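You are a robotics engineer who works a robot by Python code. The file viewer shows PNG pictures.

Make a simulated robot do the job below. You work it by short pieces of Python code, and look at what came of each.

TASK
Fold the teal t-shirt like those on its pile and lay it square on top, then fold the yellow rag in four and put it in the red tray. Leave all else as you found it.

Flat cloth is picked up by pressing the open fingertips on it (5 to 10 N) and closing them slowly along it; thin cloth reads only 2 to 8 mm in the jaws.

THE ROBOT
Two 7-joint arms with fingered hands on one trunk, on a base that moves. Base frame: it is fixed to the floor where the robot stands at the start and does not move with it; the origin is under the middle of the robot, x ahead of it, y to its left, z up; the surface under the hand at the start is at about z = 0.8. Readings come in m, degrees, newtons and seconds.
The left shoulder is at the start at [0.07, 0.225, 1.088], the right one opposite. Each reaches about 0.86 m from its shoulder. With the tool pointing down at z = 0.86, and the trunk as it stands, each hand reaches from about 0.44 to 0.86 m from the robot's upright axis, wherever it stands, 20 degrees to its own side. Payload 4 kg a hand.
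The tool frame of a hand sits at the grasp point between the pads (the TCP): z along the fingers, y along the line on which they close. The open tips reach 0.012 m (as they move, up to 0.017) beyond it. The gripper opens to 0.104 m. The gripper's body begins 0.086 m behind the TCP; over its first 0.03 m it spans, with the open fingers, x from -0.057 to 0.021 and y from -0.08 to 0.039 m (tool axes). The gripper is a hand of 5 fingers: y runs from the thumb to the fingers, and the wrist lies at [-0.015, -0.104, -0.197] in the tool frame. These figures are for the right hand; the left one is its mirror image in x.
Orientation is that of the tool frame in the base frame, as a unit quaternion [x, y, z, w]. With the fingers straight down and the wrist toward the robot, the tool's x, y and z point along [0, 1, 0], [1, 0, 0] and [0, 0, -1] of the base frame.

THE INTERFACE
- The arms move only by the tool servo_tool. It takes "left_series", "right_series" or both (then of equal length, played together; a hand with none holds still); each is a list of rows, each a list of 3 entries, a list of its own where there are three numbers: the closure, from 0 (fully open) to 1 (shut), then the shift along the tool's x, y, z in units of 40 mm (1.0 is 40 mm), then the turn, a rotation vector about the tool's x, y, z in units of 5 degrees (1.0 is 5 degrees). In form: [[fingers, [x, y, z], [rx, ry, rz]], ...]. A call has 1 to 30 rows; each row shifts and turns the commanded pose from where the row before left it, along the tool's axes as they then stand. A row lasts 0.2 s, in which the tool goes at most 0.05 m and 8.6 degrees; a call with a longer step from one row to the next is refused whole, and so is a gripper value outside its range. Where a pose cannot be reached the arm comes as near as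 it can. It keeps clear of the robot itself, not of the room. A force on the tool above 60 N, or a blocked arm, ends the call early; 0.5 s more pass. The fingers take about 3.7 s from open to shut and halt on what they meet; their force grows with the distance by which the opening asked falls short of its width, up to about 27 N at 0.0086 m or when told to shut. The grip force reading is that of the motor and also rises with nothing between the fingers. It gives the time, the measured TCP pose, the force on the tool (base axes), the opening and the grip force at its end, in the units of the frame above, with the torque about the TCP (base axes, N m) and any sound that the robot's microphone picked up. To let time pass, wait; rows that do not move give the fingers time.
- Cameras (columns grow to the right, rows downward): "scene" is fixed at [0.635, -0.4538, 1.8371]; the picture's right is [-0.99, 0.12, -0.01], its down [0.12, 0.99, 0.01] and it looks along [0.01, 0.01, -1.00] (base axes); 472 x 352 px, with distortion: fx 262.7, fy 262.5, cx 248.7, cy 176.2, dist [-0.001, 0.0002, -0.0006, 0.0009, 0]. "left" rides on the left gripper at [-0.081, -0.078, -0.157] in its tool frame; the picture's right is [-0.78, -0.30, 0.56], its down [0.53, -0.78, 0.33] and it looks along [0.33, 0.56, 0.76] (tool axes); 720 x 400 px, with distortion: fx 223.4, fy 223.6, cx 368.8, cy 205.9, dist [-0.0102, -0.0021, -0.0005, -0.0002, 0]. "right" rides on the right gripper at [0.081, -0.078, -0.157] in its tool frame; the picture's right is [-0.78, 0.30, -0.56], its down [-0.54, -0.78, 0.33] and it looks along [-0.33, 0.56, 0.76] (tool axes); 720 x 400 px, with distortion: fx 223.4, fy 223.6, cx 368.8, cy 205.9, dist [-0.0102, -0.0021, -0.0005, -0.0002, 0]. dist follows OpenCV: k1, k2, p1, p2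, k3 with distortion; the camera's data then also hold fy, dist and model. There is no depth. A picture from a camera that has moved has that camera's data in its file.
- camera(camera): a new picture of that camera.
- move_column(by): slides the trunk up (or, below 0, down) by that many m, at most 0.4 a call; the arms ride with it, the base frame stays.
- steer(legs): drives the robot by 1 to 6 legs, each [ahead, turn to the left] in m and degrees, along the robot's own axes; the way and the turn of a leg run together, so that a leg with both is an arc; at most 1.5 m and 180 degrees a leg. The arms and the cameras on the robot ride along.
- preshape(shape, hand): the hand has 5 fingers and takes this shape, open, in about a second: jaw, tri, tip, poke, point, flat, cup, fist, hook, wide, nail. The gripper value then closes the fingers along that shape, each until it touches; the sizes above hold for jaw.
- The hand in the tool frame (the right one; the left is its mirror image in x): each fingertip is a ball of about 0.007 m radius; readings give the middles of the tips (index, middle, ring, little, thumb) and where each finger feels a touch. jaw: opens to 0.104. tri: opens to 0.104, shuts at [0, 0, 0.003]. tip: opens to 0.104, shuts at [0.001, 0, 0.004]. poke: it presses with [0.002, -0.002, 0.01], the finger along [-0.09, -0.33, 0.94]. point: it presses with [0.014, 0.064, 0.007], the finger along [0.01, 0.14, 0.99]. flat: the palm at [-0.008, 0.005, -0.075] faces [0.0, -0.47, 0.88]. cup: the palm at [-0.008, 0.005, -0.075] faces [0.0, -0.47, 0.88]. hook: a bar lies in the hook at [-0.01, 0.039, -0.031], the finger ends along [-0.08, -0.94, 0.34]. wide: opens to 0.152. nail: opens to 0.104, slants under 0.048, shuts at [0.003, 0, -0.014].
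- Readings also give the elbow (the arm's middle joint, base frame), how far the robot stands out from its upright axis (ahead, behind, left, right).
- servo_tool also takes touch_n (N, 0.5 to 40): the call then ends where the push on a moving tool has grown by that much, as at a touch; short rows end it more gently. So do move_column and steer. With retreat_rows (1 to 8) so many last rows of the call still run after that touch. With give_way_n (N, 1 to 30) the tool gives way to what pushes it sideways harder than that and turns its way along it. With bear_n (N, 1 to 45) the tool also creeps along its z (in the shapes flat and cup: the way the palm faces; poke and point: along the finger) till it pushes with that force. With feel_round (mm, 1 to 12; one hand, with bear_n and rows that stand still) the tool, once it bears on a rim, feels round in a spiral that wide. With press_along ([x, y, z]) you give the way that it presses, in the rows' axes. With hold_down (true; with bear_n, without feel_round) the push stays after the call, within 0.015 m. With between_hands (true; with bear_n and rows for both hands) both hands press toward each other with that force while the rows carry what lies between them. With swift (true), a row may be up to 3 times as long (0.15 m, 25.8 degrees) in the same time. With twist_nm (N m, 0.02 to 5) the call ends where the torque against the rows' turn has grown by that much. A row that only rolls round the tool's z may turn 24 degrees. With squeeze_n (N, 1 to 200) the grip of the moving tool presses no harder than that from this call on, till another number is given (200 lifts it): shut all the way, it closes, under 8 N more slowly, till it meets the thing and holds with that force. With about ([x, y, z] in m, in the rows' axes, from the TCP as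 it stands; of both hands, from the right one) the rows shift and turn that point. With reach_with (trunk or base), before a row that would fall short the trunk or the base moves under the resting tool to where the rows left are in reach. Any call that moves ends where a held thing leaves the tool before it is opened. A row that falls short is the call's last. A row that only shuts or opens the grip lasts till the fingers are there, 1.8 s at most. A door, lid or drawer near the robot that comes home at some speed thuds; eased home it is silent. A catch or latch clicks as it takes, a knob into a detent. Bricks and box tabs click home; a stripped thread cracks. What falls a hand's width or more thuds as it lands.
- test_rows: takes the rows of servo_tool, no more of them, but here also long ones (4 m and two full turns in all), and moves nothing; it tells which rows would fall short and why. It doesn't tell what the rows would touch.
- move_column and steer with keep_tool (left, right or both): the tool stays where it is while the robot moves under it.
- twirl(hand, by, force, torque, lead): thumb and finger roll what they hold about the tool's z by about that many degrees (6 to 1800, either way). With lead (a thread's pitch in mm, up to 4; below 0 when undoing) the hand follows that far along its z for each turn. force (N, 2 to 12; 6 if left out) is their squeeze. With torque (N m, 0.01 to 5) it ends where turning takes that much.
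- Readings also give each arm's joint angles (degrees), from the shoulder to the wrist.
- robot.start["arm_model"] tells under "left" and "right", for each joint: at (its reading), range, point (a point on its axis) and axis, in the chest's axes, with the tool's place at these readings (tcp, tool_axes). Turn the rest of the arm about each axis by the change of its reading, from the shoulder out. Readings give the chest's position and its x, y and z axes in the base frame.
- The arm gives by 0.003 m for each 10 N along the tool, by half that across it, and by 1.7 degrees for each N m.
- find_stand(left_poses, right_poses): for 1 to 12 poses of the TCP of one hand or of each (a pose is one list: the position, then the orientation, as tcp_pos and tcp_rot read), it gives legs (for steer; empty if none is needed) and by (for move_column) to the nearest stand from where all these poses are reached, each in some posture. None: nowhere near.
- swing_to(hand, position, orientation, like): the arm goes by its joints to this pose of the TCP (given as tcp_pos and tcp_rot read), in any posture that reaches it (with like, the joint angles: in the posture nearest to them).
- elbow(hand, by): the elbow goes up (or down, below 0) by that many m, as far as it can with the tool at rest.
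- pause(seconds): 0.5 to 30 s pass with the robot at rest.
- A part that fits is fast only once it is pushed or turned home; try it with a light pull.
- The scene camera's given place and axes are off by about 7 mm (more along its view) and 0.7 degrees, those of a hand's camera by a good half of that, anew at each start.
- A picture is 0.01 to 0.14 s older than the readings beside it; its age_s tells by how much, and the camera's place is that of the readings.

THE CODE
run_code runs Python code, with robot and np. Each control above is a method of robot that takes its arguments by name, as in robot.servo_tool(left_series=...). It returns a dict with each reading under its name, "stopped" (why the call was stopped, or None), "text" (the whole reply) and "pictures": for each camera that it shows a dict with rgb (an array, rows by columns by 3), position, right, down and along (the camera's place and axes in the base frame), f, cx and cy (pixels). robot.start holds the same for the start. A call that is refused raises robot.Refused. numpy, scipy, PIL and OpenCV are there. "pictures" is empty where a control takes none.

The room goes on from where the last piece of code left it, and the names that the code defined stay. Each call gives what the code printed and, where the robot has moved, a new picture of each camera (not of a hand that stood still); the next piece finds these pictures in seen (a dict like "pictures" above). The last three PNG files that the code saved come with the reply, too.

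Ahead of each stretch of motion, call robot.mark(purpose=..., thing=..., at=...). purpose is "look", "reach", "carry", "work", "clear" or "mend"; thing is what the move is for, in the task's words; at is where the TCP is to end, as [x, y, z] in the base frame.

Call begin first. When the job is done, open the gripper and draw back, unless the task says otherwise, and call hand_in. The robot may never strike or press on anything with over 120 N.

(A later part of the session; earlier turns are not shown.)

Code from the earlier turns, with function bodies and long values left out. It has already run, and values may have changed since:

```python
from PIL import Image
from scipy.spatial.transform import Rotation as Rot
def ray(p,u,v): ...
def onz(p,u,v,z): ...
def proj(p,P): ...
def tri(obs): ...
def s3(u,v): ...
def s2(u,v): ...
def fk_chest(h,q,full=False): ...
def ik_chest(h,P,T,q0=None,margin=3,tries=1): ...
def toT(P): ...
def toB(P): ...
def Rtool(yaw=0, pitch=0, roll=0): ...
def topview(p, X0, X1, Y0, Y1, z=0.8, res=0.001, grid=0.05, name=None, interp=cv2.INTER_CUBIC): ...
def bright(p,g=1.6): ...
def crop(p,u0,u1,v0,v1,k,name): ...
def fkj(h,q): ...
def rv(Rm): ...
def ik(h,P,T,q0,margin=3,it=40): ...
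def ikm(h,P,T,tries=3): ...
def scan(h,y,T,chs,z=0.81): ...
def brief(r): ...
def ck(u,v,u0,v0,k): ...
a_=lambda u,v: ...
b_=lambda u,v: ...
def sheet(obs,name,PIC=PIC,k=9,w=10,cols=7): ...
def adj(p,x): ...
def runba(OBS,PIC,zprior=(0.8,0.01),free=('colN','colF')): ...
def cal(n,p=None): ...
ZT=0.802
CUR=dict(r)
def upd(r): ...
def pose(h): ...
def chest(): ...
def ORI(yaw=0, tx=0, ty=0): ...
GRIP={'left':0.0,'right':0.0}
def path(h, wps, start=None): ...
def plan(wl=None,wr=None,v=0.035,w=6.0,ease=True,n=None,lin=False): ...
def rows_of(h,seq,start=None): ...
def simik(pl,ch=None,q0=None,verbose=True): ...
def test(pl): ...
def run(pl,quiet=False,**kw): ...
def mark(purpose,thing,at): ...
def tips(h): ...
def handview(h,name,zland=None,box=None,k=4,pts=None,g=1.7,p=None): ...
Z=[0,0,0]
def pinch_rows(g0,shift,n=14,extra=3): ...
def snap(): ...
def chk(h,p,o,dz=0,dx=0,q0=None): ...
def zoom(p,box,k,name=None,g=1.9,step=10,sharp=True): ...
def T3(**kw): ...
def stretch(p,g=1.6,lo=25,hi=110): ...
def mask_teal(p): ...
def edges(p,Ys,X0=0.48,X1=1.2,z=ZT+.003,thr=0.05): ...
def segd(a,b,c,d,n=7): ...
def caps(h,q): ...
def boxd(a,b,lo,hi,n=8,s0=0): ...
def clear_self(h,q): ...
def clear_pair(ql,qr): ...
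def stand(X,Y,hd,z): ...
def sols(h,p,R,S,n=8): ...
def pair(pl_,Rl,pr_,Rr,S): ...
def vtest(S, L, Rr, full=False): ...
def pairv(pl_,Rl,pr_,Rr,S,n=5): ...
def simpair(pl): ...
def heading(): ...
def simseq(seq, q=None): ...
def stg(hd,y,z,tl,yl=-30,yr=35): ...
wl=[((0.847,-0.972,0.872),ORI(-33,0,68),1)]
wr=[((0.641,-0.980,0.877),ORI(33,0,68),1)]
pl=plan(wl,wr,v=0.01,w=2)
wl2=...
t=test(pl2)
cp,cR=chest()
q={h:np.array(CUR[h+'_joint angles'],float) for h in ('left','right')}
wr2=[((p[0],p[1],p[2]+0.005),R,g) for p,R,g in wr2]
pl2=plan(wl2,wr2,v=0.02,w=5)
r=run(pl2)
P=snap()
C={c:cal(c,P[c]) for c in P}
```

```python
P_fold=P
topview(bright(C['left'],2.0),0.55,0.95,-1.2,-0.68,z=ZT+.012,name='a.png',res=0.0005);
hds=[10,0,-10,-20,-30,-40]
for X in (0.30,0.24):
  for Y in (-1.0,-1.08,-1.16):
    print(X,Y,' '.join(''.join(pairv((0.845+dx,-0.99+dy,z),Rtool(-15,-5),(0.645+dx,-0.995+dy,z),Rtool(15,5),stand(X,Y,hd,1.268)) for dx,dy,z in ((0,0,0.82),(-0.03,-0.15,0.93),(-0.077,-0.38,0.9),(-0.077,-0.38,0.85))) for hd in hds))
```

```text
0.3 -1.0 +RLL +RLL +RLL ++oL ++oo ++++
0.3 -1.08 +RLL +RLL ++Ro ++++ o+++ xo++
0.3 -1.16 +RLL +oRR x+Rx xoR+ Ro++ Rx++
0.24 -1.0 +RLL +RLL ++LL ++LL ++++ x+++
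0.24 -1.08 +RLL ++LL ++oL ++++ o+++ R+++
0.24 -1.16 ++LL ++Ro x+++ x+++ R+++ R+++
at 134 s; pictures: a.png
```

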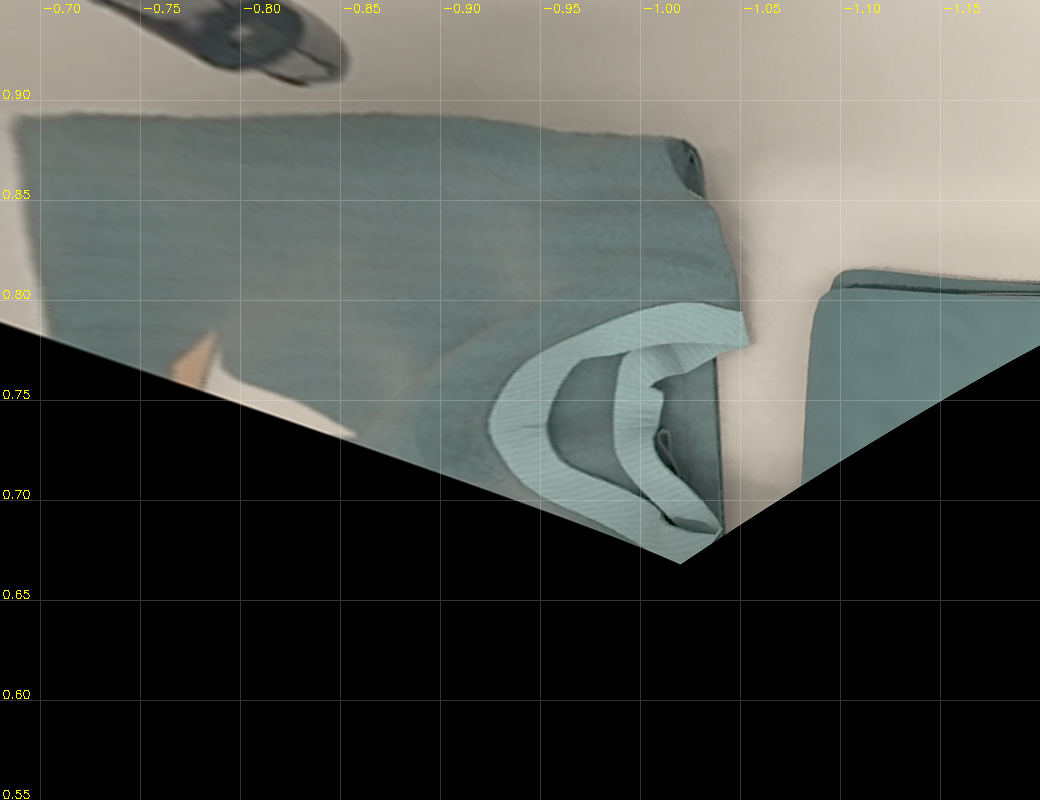

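```python
mark("reach","teal t-shirt",[0.845,-0.99,0.85])
print(heading())
r=upd(robot.steer(legs=[[0,-59],[0.315,0],[0,75]]));brief(r);print(chest()[0],heading())
P=snap();C={c:cal(c,P[c]) for c in P}
topview(bright(C['scene']),0.45,1.15,-1.1,-0.25,z=ZT+.012,name='c.png',res=0.0008);
```

```text
-41.88845899499692
t 141.7 stopped None base [0.1395, -1.0619, -35.0] chest [0.1382, -1.061, 1.2684]
  left T [ 0.8653 -1.1955  0.9196] F [ 0.3  0.1 -0.4] w 0.0565 gf 0.0 q [74.9, 6.3, -94.1, 55.7, 48.5, -99.3, 57.0]
  right T [ 0.6154 -1.269   0.929 ] F [-1.7 -0.3  0.7] w 0.0569 gf 0.1 q [45.6, 44.9, -69.4, 96.2, 121.0, -47.2, -36.8]
[ 0.2665 -1.0362  1.2684] -27.958225690108158
at 142 s; pictures: scene, right, left, c.png
```

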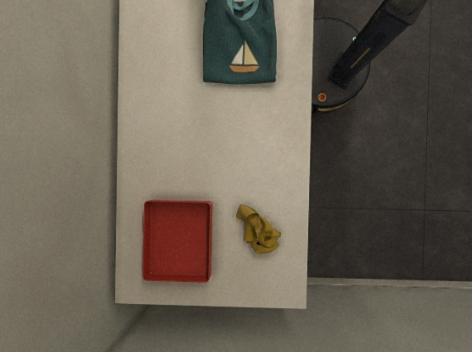

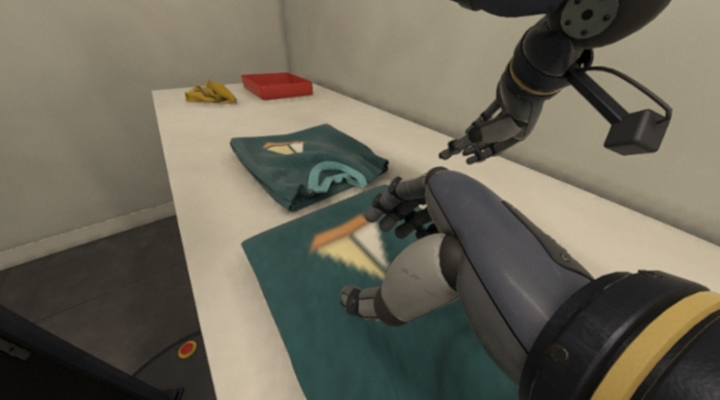

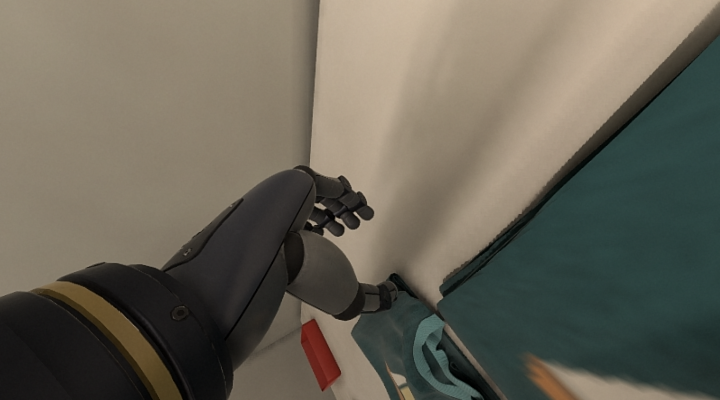

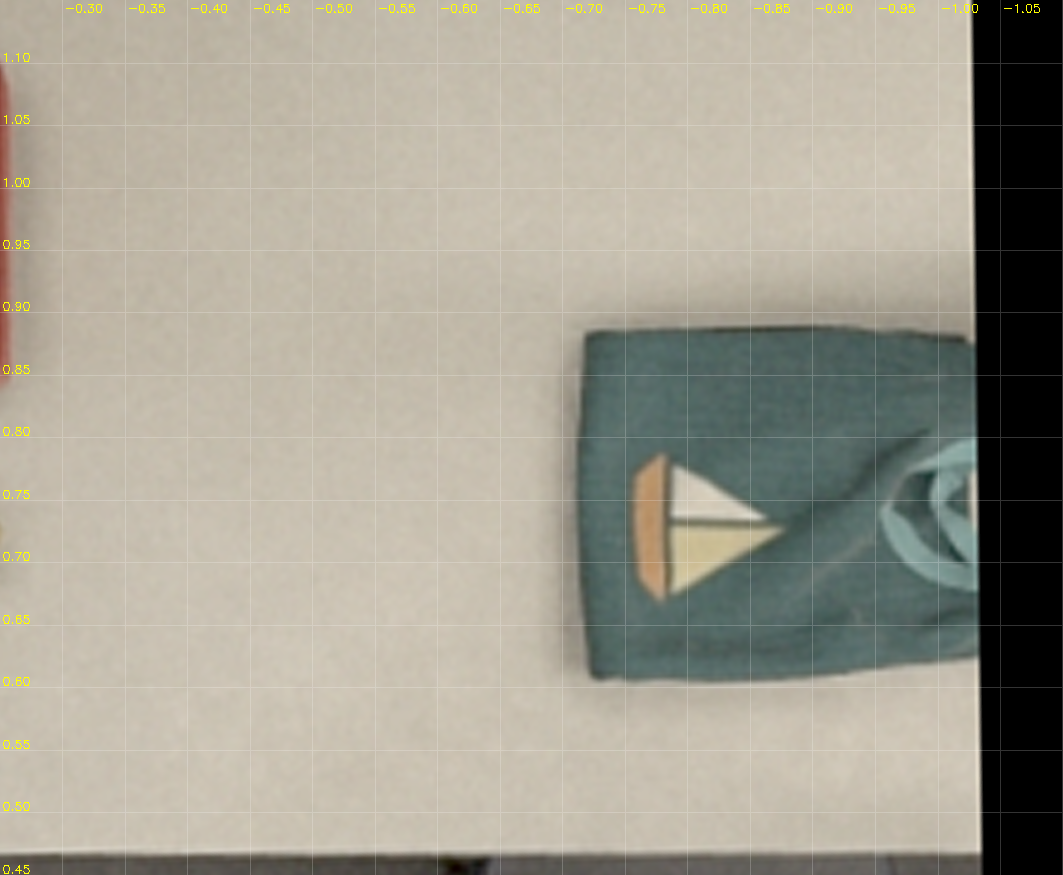

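```python
zoom(P['right'],(220,400,110,225),7,'a.png',g=2.3);zoom(P['left'],(345,520,260,400),7,'b.png',g=2.3);
print(edges(C['scene'],np.arange(-0.74,-1.03,-0.04),z=ZT+.008))
```

```text
[[-0.74   0.61   0.883]
 [-0.78   0.61   0.884]
 [-0.82   0.608  0.884]
 [-0.86   0.61   0.884]
 [-0.9    0.612  0.885]
 [-0.94   0.617  0.885]
 [-0.98   0.623  0.882]
 [-1.02   0.63   0.876]]
at 142 s; pictures: a.png, b.png
```

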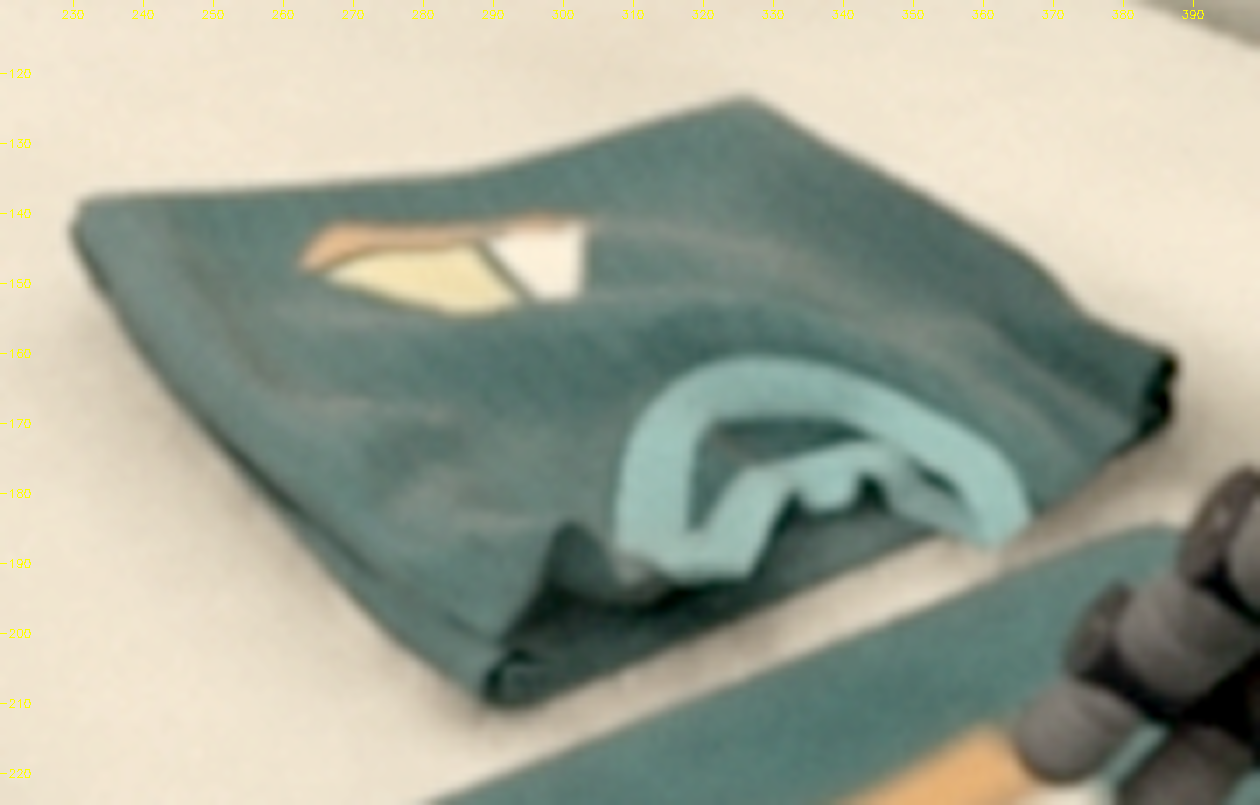

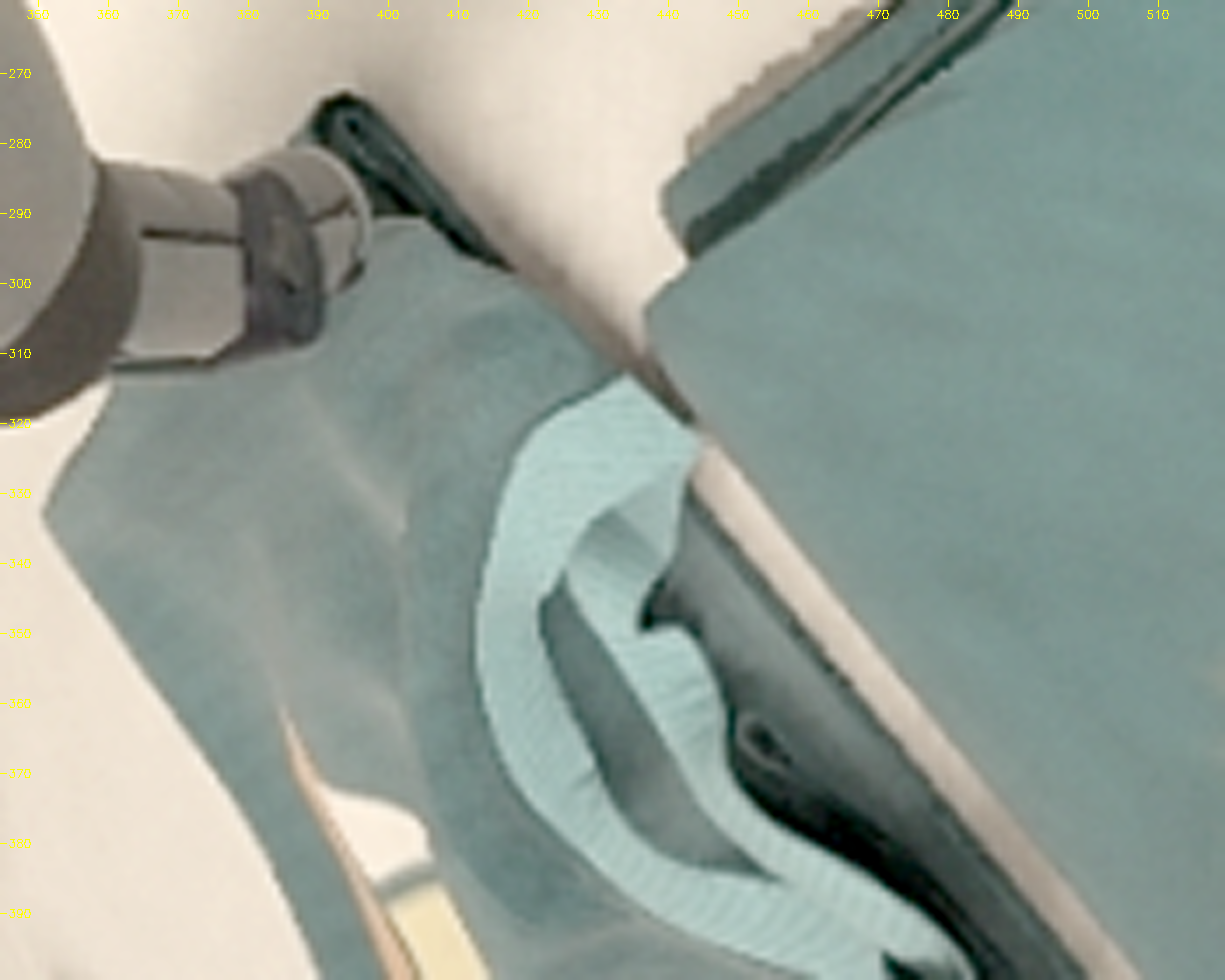

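```python
mark("reach","teal t-shirt",[0.856,-0.989,0.845])
RL=Rtool(-15,-7);RR=Rtool(15,6)
wl=[((0.865,-1.09,0.925),ORI(-13,0,20),0.45),((0.857,-0.995,0.885),Rtool(-15,-6),0.44),((0.856,-0.989,0.85),RL,0.44)]
wr=[((0.63,-1.13,0.93),ORI(28,0,20),0.45),((0.645,-1.0,0.888),Rtool(16,5),0.44),((0.646,-0.993,0.85),RR,0.44)]
pl=plan(wl,wr,v=0.033);simik(pl);simpair(pl);t=test(pl)
if 'every row is in reach' in t['text']:
    r=run(pl)
    P=snap();C={c:cal(c,P[c]) for c in P}
    def land(h,zo):
        T=tips(h)[[0,1,2,4]];dz=T[:,2].min()-0.007-zo;T[:,2]-=dz+0.007;return T
    Image.fromarray(np.hstack([handview(h,None,k=3,p=P[h],pts=land(h,0.801),g=2) for h in ('left','right')])).save('a.png')
    print(land('left',0.801),land('right',0.801))
```

```text
left n 13 max err mm 0.2 at 0 q [ 60.  63. -92. 106.  36. -56.  76.] elbow [ 0.6949 -0.6847  1.1863]
right n 13 max err mm 0.3 at 2 q [ 43.  -3. -97.  99.   5. -74.  65.] elbow [ 0.4382 -1.3366  1.0273]
min clearance pair/left/right [0.0829 0.0814 0.0324] [ 5  0 12]
every row is in reach
left fingertips at the last pose, as now bent (base frame): [[0.759, -1.104, 0.841], [0.765, -1.088, 0.841], [0.773, -1.073, 0.845], [0.782, -1.06, 0.857], [0.696, -1.072, 0.851]]
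right fingertips at the last pose, as now bent (base frame): [[0.555, -1.053, 0.85], [0.558, -1.07, 0.85], [0.56, -1.087, 0.854], [0.563, -1.1, 0.866], [0.485, -1.069, 0.843]]
t 144.8 stopped None base [0.1395, -1.0619, -35.0] chest [0.1387, -1.0601, 1.2682]
  left T [ 0.8564 -0.9888  0.8496] F [ 0.3  0.3 -0.2] w 0.0576 gf 0.1 q [60.3, 63.5, -92.0, 106.4, 35.9, -55.5, 76.4]
  right T [ 0.6469 -0.9924  0.85  ] F [-0.2  1.9  1.1] w 0.058 gf 0.0 q [37.9, -3.1, -92.1, 98.6, 2.7, -73.7, 58.4]
[[ 0.8888 -1.0037  0.801 ]
 [ 0.8934 -0.9879  0.801 ]
 [ 0.8989 -0.9714  0.8049]
 [ 0.8204 -0.9788  0.8104]] [[ 0.68   -0.977   0.807 ]
 [ 0.6851 -0.9941  0.8073]
 [ 0.6885 -1.0103  0.8109]
 [ 0.6118 -1.0022  0.801 ]]
at 145 s; pictures: scene, right, left, a.png
```

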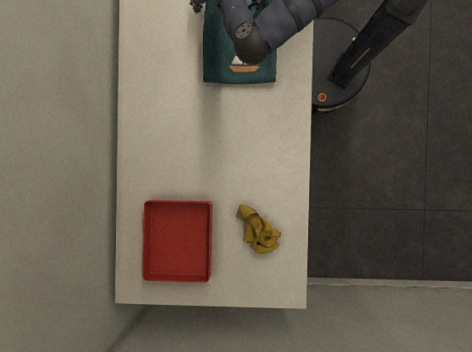

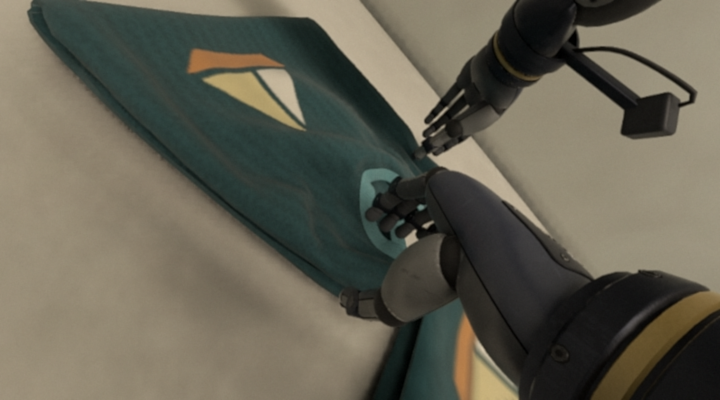

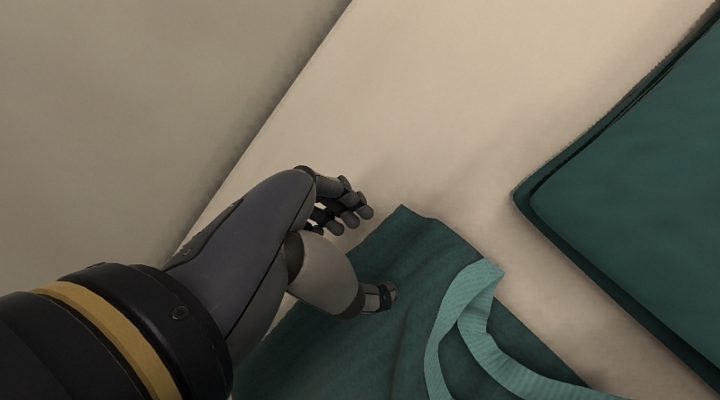

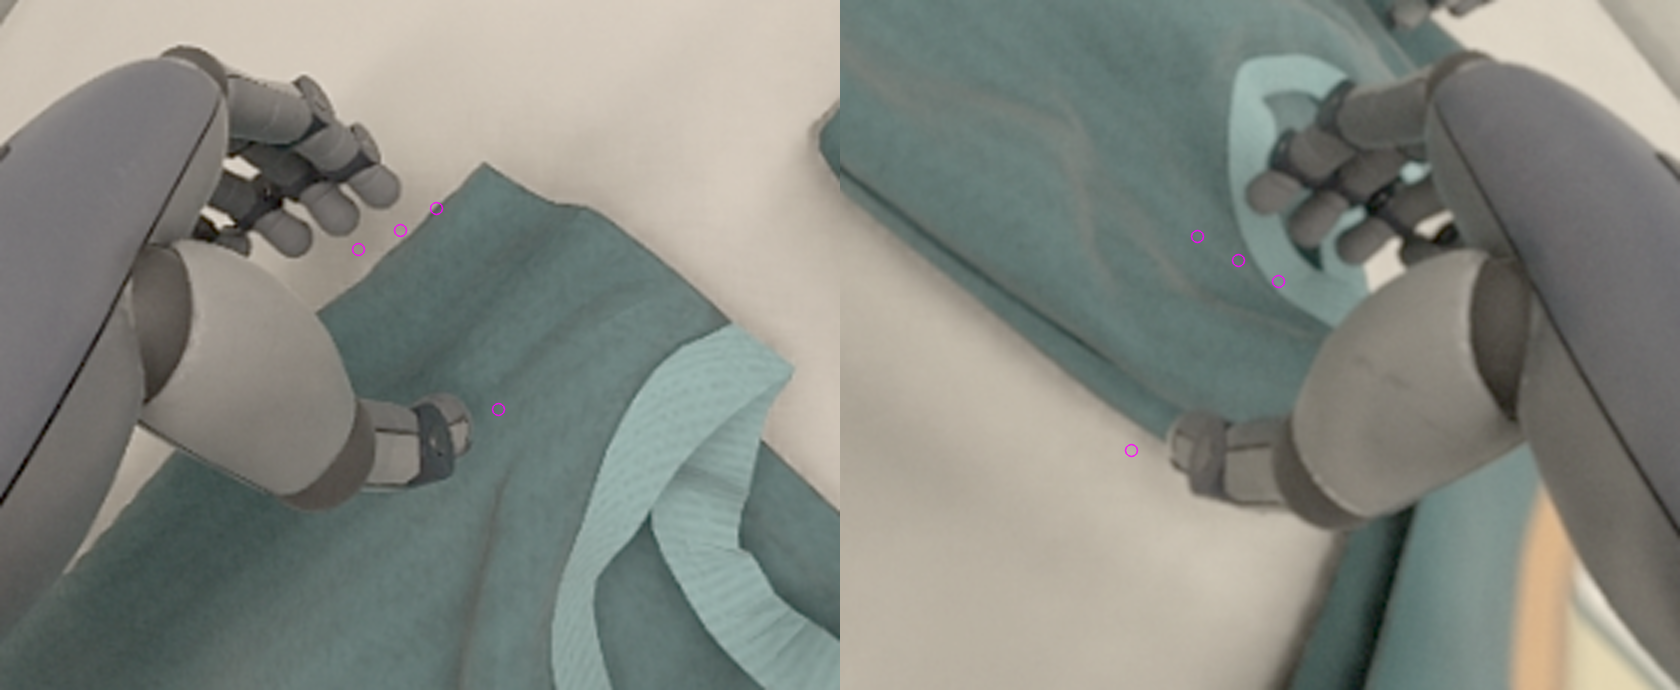

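```python
mark("reach","teal t-shirt",[0.858,-0.989,0.818])
pl=plan(wl=[((0.858,-0.989,0.823),RL,0.44)],wr=[((0.647,-0.993,0.823),RR,0.44)],v=0.01)
r=run(pl,quiet=True)
r=upd(robot.servo_tool(left_series=[[0.44,Z,Z]]*6,right_series=[[0.44,Z,Z]]*6,bear_n=7));brief(r)
for h in ('left','right'): print(h,tips(h)[[0,1,2,4]]-[0,0,0.007])
```

```text
t 147.9 stopped None base [0.1395, -1.0619, -35.0] chest [0.1371, -1.0603, 1.2682]
  left T [ 0.8573 -0.9897  0.8158] F [0.6 0.8 6.1] w 0.0581 gf 0.1 q [56.5, 60.7, -92.1, 101.7, 32.2, -52.2, 78.2]
  right T [ 0.6472 -0.9922  0.816 ] F [-0.6  2.2  7.4] w 0.0598 gf 0.1 q [35.3, -2.9, -93.5, 93.5, -0.8, -68.7, 59.8]
left [[ 0.8897 -1.0046  0.8007]
 [ 0.8943 -0.9889  0.8008]
 [ 0.8999 -0.9724  0.8047]
 [ 0.8214 -0.9796  0.8099]]
right [[ 0.6811 -0.9779  0.8085]
 [ 0.6855 -0.9943  0.8089]
 [ 0.6887 -1.0105  0.8125]
 [ 0.6113 -1.001   0.8016]]
at 148 s; pictures: scene, right, left
```

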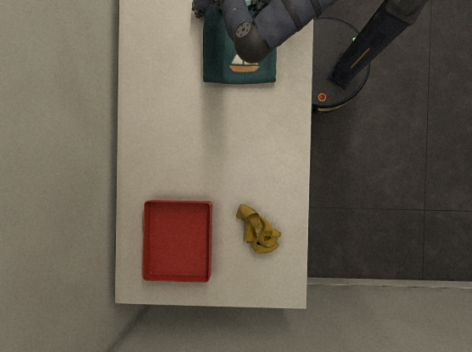

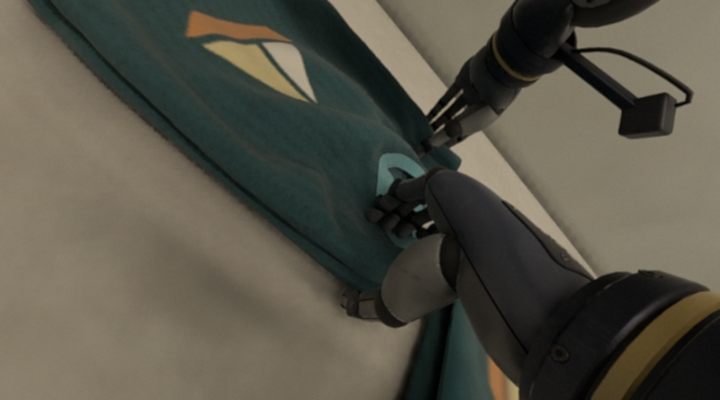

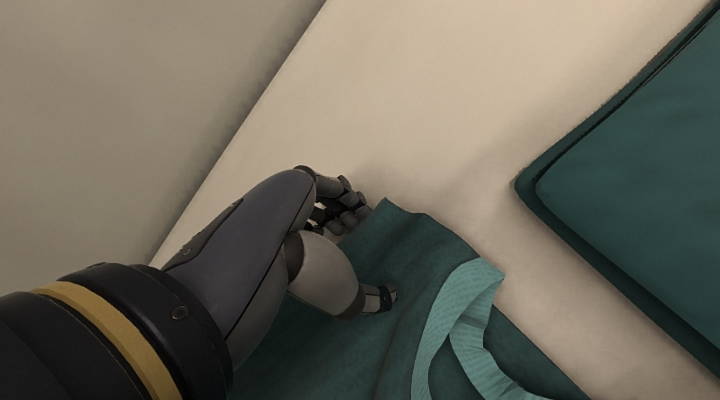

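```python
mark("work","teal t-shirt",[0.835,-0.984,0.816])
rl=pinch_rows(0.44,-0.027,n=14,extra=2);rr=pinch_rows(0.44,0.017,n=14,extra=2)
r=upd(robot.servo_tool(left_series=rl[:8],right_series=rr[:8],bear_n=7,squeeze_n=14));brief(r)
GRIP.update(left=rl[7][0],right=rr[7][0])
for h in ('left','right'): print(h,tips(h)[[0,1,2,4]]-[0,0,0.007])
P=snap();C={c:cal(c,P[c]) for c in P}
Image.fromarray(np.hstack([handview(h,None,k=3,p=P[h],g=2.2) for h in ('left','right')])).save('a.png')
```

```text
t 150.0 stopped None base [0.1395, -1.0619, -35.0] chest [0.1372, -1.0601, 1.2682]
  left T [ 0.8406 -0.9851  0.8136] F [-0.5  1.1  7.4] w 0.0227 gf 6.4 q [55.3, 61.9, -92.2, 104.5, 30.7, -53.3, 79.9]
  right T [ 0.657  -0.9898  0.8154] F [0.4 4.1 5.6] w 0.0245 gf 6.2 q [35.6, -3.9, -93.0, 91.5, -0.6, -67.5, 59.5]
left [[ 0.8523 -0.9948  0.8021]
 [ 0.8606 -0.9797  0.8017]
 [ 0.8641 -0.9616  0.8043]
 [ 0.8315 -0.9832  0.8075]]
right [[ 0.6745 -0.9789  0.8078]
 [ 0.679  -0.9961  0.8081]
 [ 0.6811 -1.0116  0.8107]
 [ 0.6509 -0.9906  0.8083]]
at 150 s; pictures: scene, right, left, a.png
```

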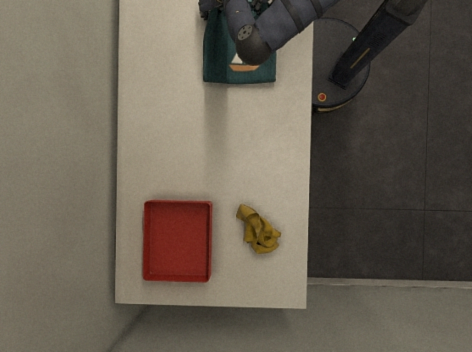

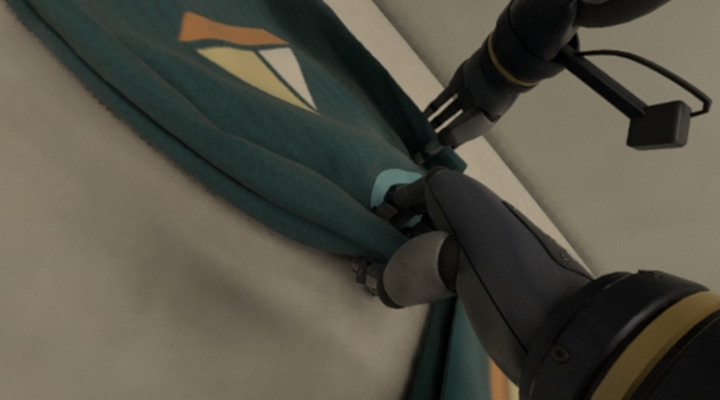

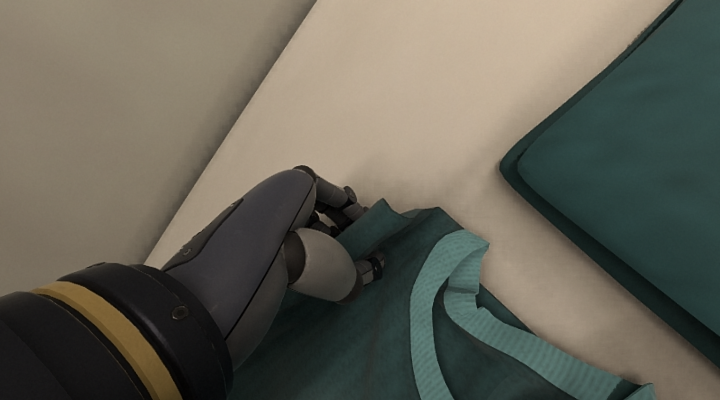

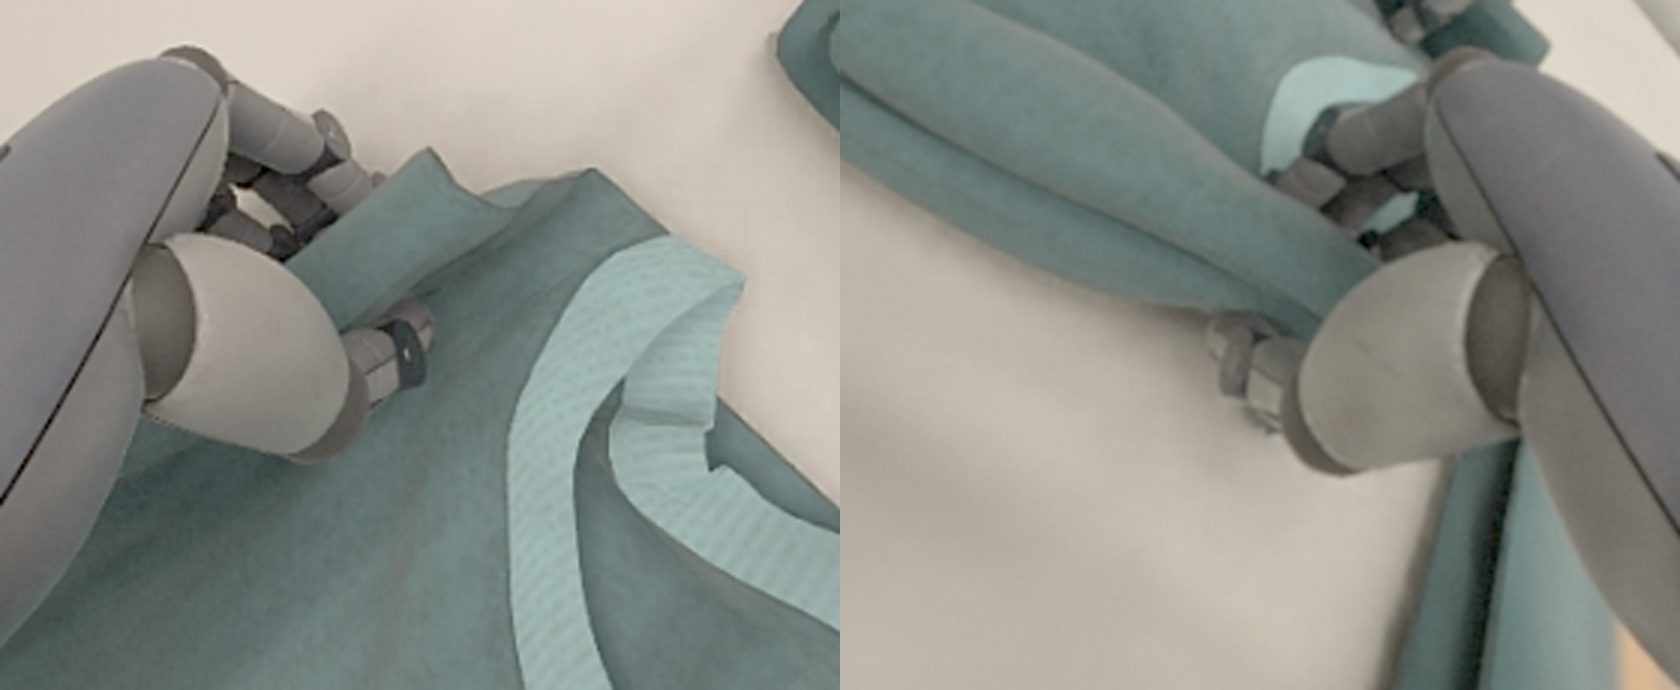

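```python
r=upd(robot.servo_tool(left_series=pinch_rows(GRIP['left'],0,n=4,extra=1),right_series=pinch_rows(GRIP['right'],0,n=4,extra=1),bear_n=5,squeeze_n=14));brief(r)
GRIP.update(left=1.0,right=1.0)
mark("carry","teal t-shirt",[0.838,-0.995,0.89])
pL,_=pose('left');pR,_=pose('right')
pl=plan(wl=[(pL+[0,0,0.03],RL,1),(pL+[-0.002,-0.01,0.078],Rtool(-15,-3),1)],wr=[(pR+[0,0,0.03],RR,1),(pR+[-0.002,-0.01,0.076],Rtool(15,3),1)],v=0.016)
simpair(pl);r=run(pl)
P=snap();C={c:cal(c,P[c]) for c in P}
Image.fromarray(np.hstack([handview(h,None,k=2,p=P[h],g=2.2,box=b) for h,b in (('left',(280,720,60,400)),('right',(60,500,60,400)))])).save('a.png')
print(edges(C['scene'],np.arange(-0.70,-0.9,-0.02),z=ZT+.008))
```

```text
t 152.7 stopped None base [0.1395, -1.0619, -35.0] chest [0.1377, -1.0601, 1.2681]
  left T [ 0.8409 -0.9853  0.8154] F [0.2 0.4 3.9] w 0.0103 gf 14.3 q [55.4, 62.0, -92.1, 104.8, 30.9, -53.5, 79.8]
  right T [ 0.6569 -0.99    0.816 ] F [-0.2  4.9  5.1] w 0.0191 gf 14.0 q [35.6, -3.7, -93.0, 91.8, -0.6, -67.6, 59.4]
min clearance pair/left/right [0.0672 0.1132 0.0269] [6 6 3]
t 154.6 stopped None base [0.1395, -1.0619, -35.0] chest [0.1389, -1.0602, 1.2691]
  left T [ 0.8397 -0.9946  0.8905] F [ 0.3  0.1 -2.2] w 0.0076 gf 14.5 q [59.7, 66.5, -87.9, 115.8, 32.2, -62.4, 79.8]
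  right T [ 0.6554 -1.      0.8892] F [-0.6  1.3 -1.7] w 0.0167 gf 13.9 q [40.7, -4.9, -87.2, 101.1, 9.5, -80.6, 54.2]
[[-0.7      nan    nan]
 [-0.72     nan    nan]
 [-0.74     nan    nan]
 [-0.76   0.608  0.875]
 [-0.78   0.607  0.878]
 [-0.8    0.605  0.878]
 [-0.82   0.605  0.88 ]
 [-0.84   0.773  0.88 ]
 [-0.86   0.766  0.88 ]
 [-0.88   0.766  0.88 ]
 [-0.9    0.777  0.879]]
at 155 s; pictures: scene, right, left, a.png
```

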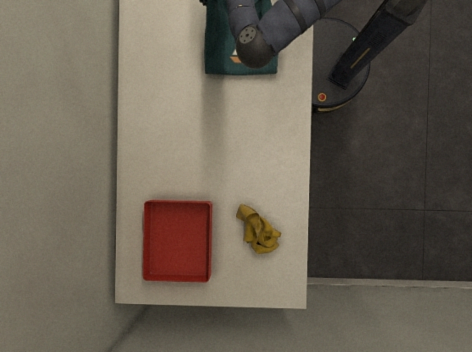

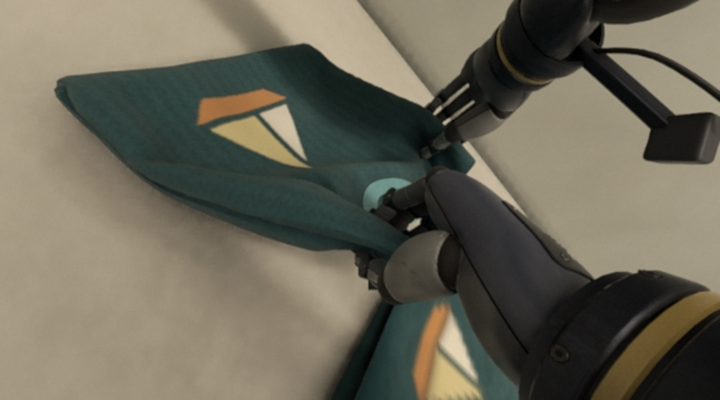

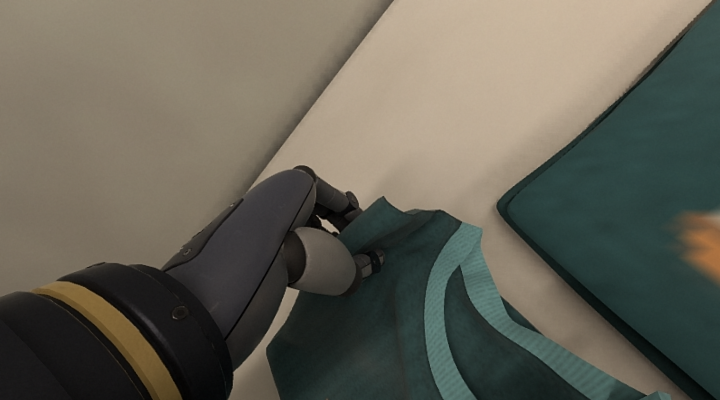

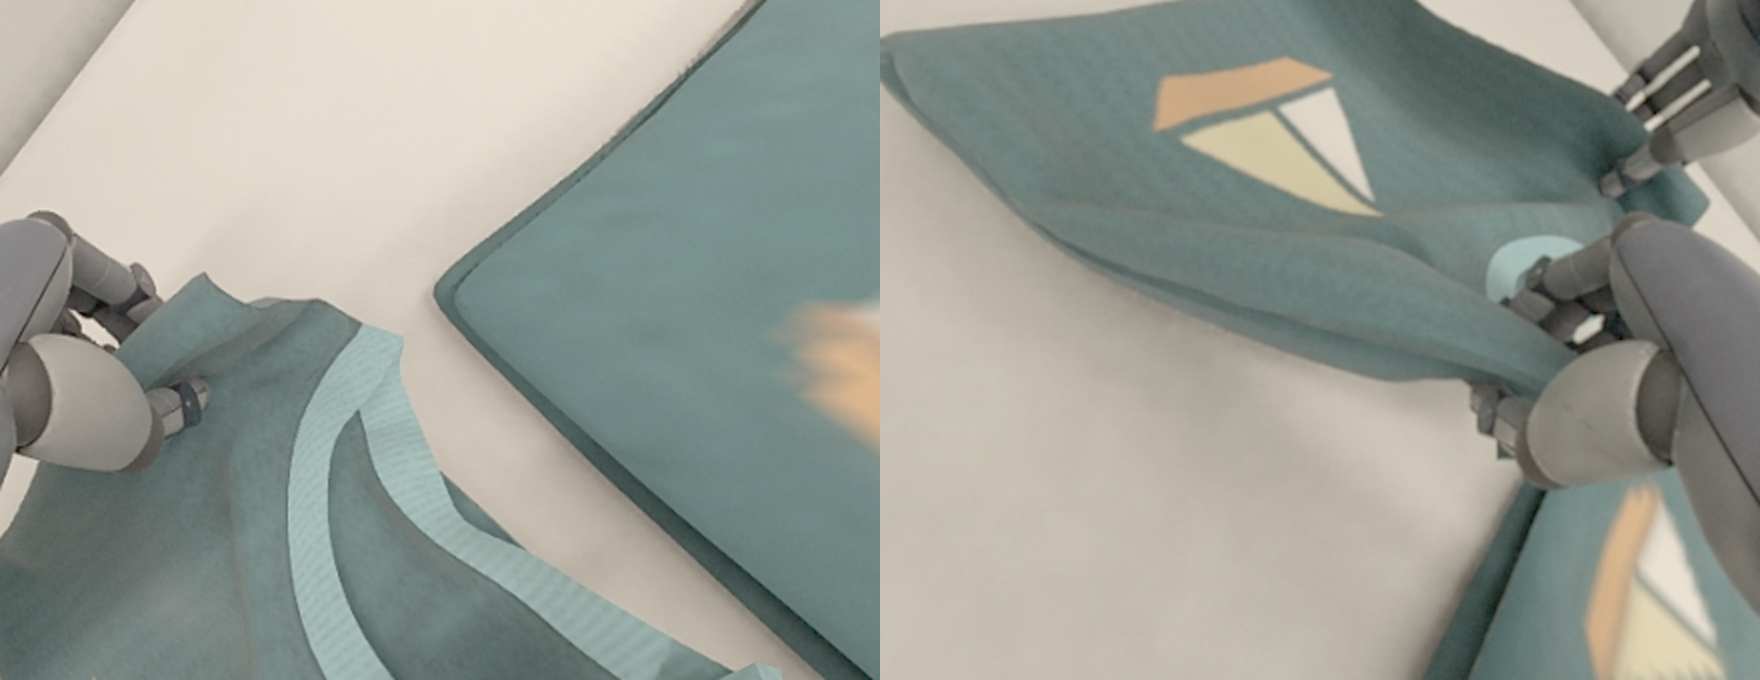

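```python
mark("carry","teal t-shirt",[0.762,-1.35,0.872])
dl=[(-0.04,-0.065,0.985,15),(-0.075,-0.15,1.035,22),(-0.079,-0.24,1.0,18),(-0.079,-0.315,0.925,9),(-0.079,-0.362,0.872,2)]
wl=[((0.841+dx,-0.985+dy,z),Rot.from_euler('x',tl,degrees=True).as_matrix()@Rtool(-15,-3),1) for dx,dy,z,tl in dl]
wr=[((0.657+dx,-0.990+dy,z),Rot.from_euler('x',tl,degrees=True).as_matrix()@Rtool(15,3),1) for dx,dy,z,tl in dl]
pl=plan(wl,wr,v=0.026);simik(pl);simpair(pl);t=test(pl)
```

```text
left n 23 max err mm 0.3 at 21 q [ 65.   3. -90.  72.  33. -80.  88.] elbow [ 0.6997 -1.0106  1.1314]
right n 23 max err mm 0.3 at 1 q [ 30.  55. -62. 121.  39. -47.  22.] elbow [ 0.1988 -1.5481  1.0974]
min clearance pair/left/right [0.0652 0.0661 0.0294] [10 22  0]
every row is in reach
left fingertips at the last pose, as now bent (base frame): [[0.599, -1.439, 0.868], [0.605, -1.423, 0.868], [0.608, -1.407, 0.872], [0.615, -1.394, 0.885], [0.583, -1.427, 0.871]]
right fingertips at the last pose, as now bent (base frame): [[0.424, -1.404, 0.869], [0.425, -1.421, 0.868], [0.426, -1.438, 0.87], [0.428, -1.453, 0.882], [0.403, -1.412, 0.871]]
at 155 s; pictures: scene
```

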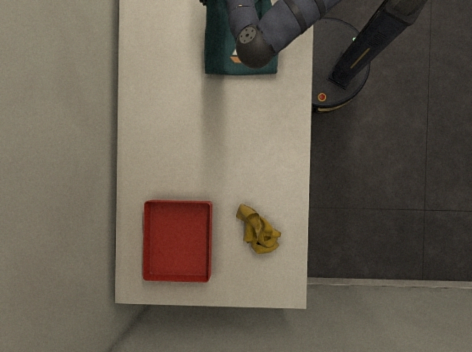

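```python
r=run(pl)
P=snap();C={c:cal(c,P[c]) for c in P}
topview(bright(C['right'],2.2),0.45,0.9,-1.5,-1.0,z=0.835,name='a.png',res=0.0005);
topview(bright(C['left'],2.2),0.45,0.9,-1.5,-1.0,z=0.83,name='b.png',res=0.0005);
zoom(P['right'],(40,480,0,400),3,'c.png',step=20,g=2.2);
```

```text
t 160.2 stopped None base [0.1395, -1.0619, -35.0] chest [0.1385, -1.0607, 1.2681]
  left T [ 0.7607 -1.3477  0.8718] F [ 0.2  0.8 -1.2] w 0.0041 gf 13.8 q [71.9, 3.0, -100.0, 72.2, 40.6, -76.3, 94.1]
  right T [ 0.5774 -1.3523  0.8701] F [0.3 4.  3. ] w 0.0167 gf 13.8 q [32.3, 55.5, -64.3, 120.7, 39.4, -45.6, 23.1]
at 160 s; pictures: scene, right, left, a.png, b.png, c.png
```

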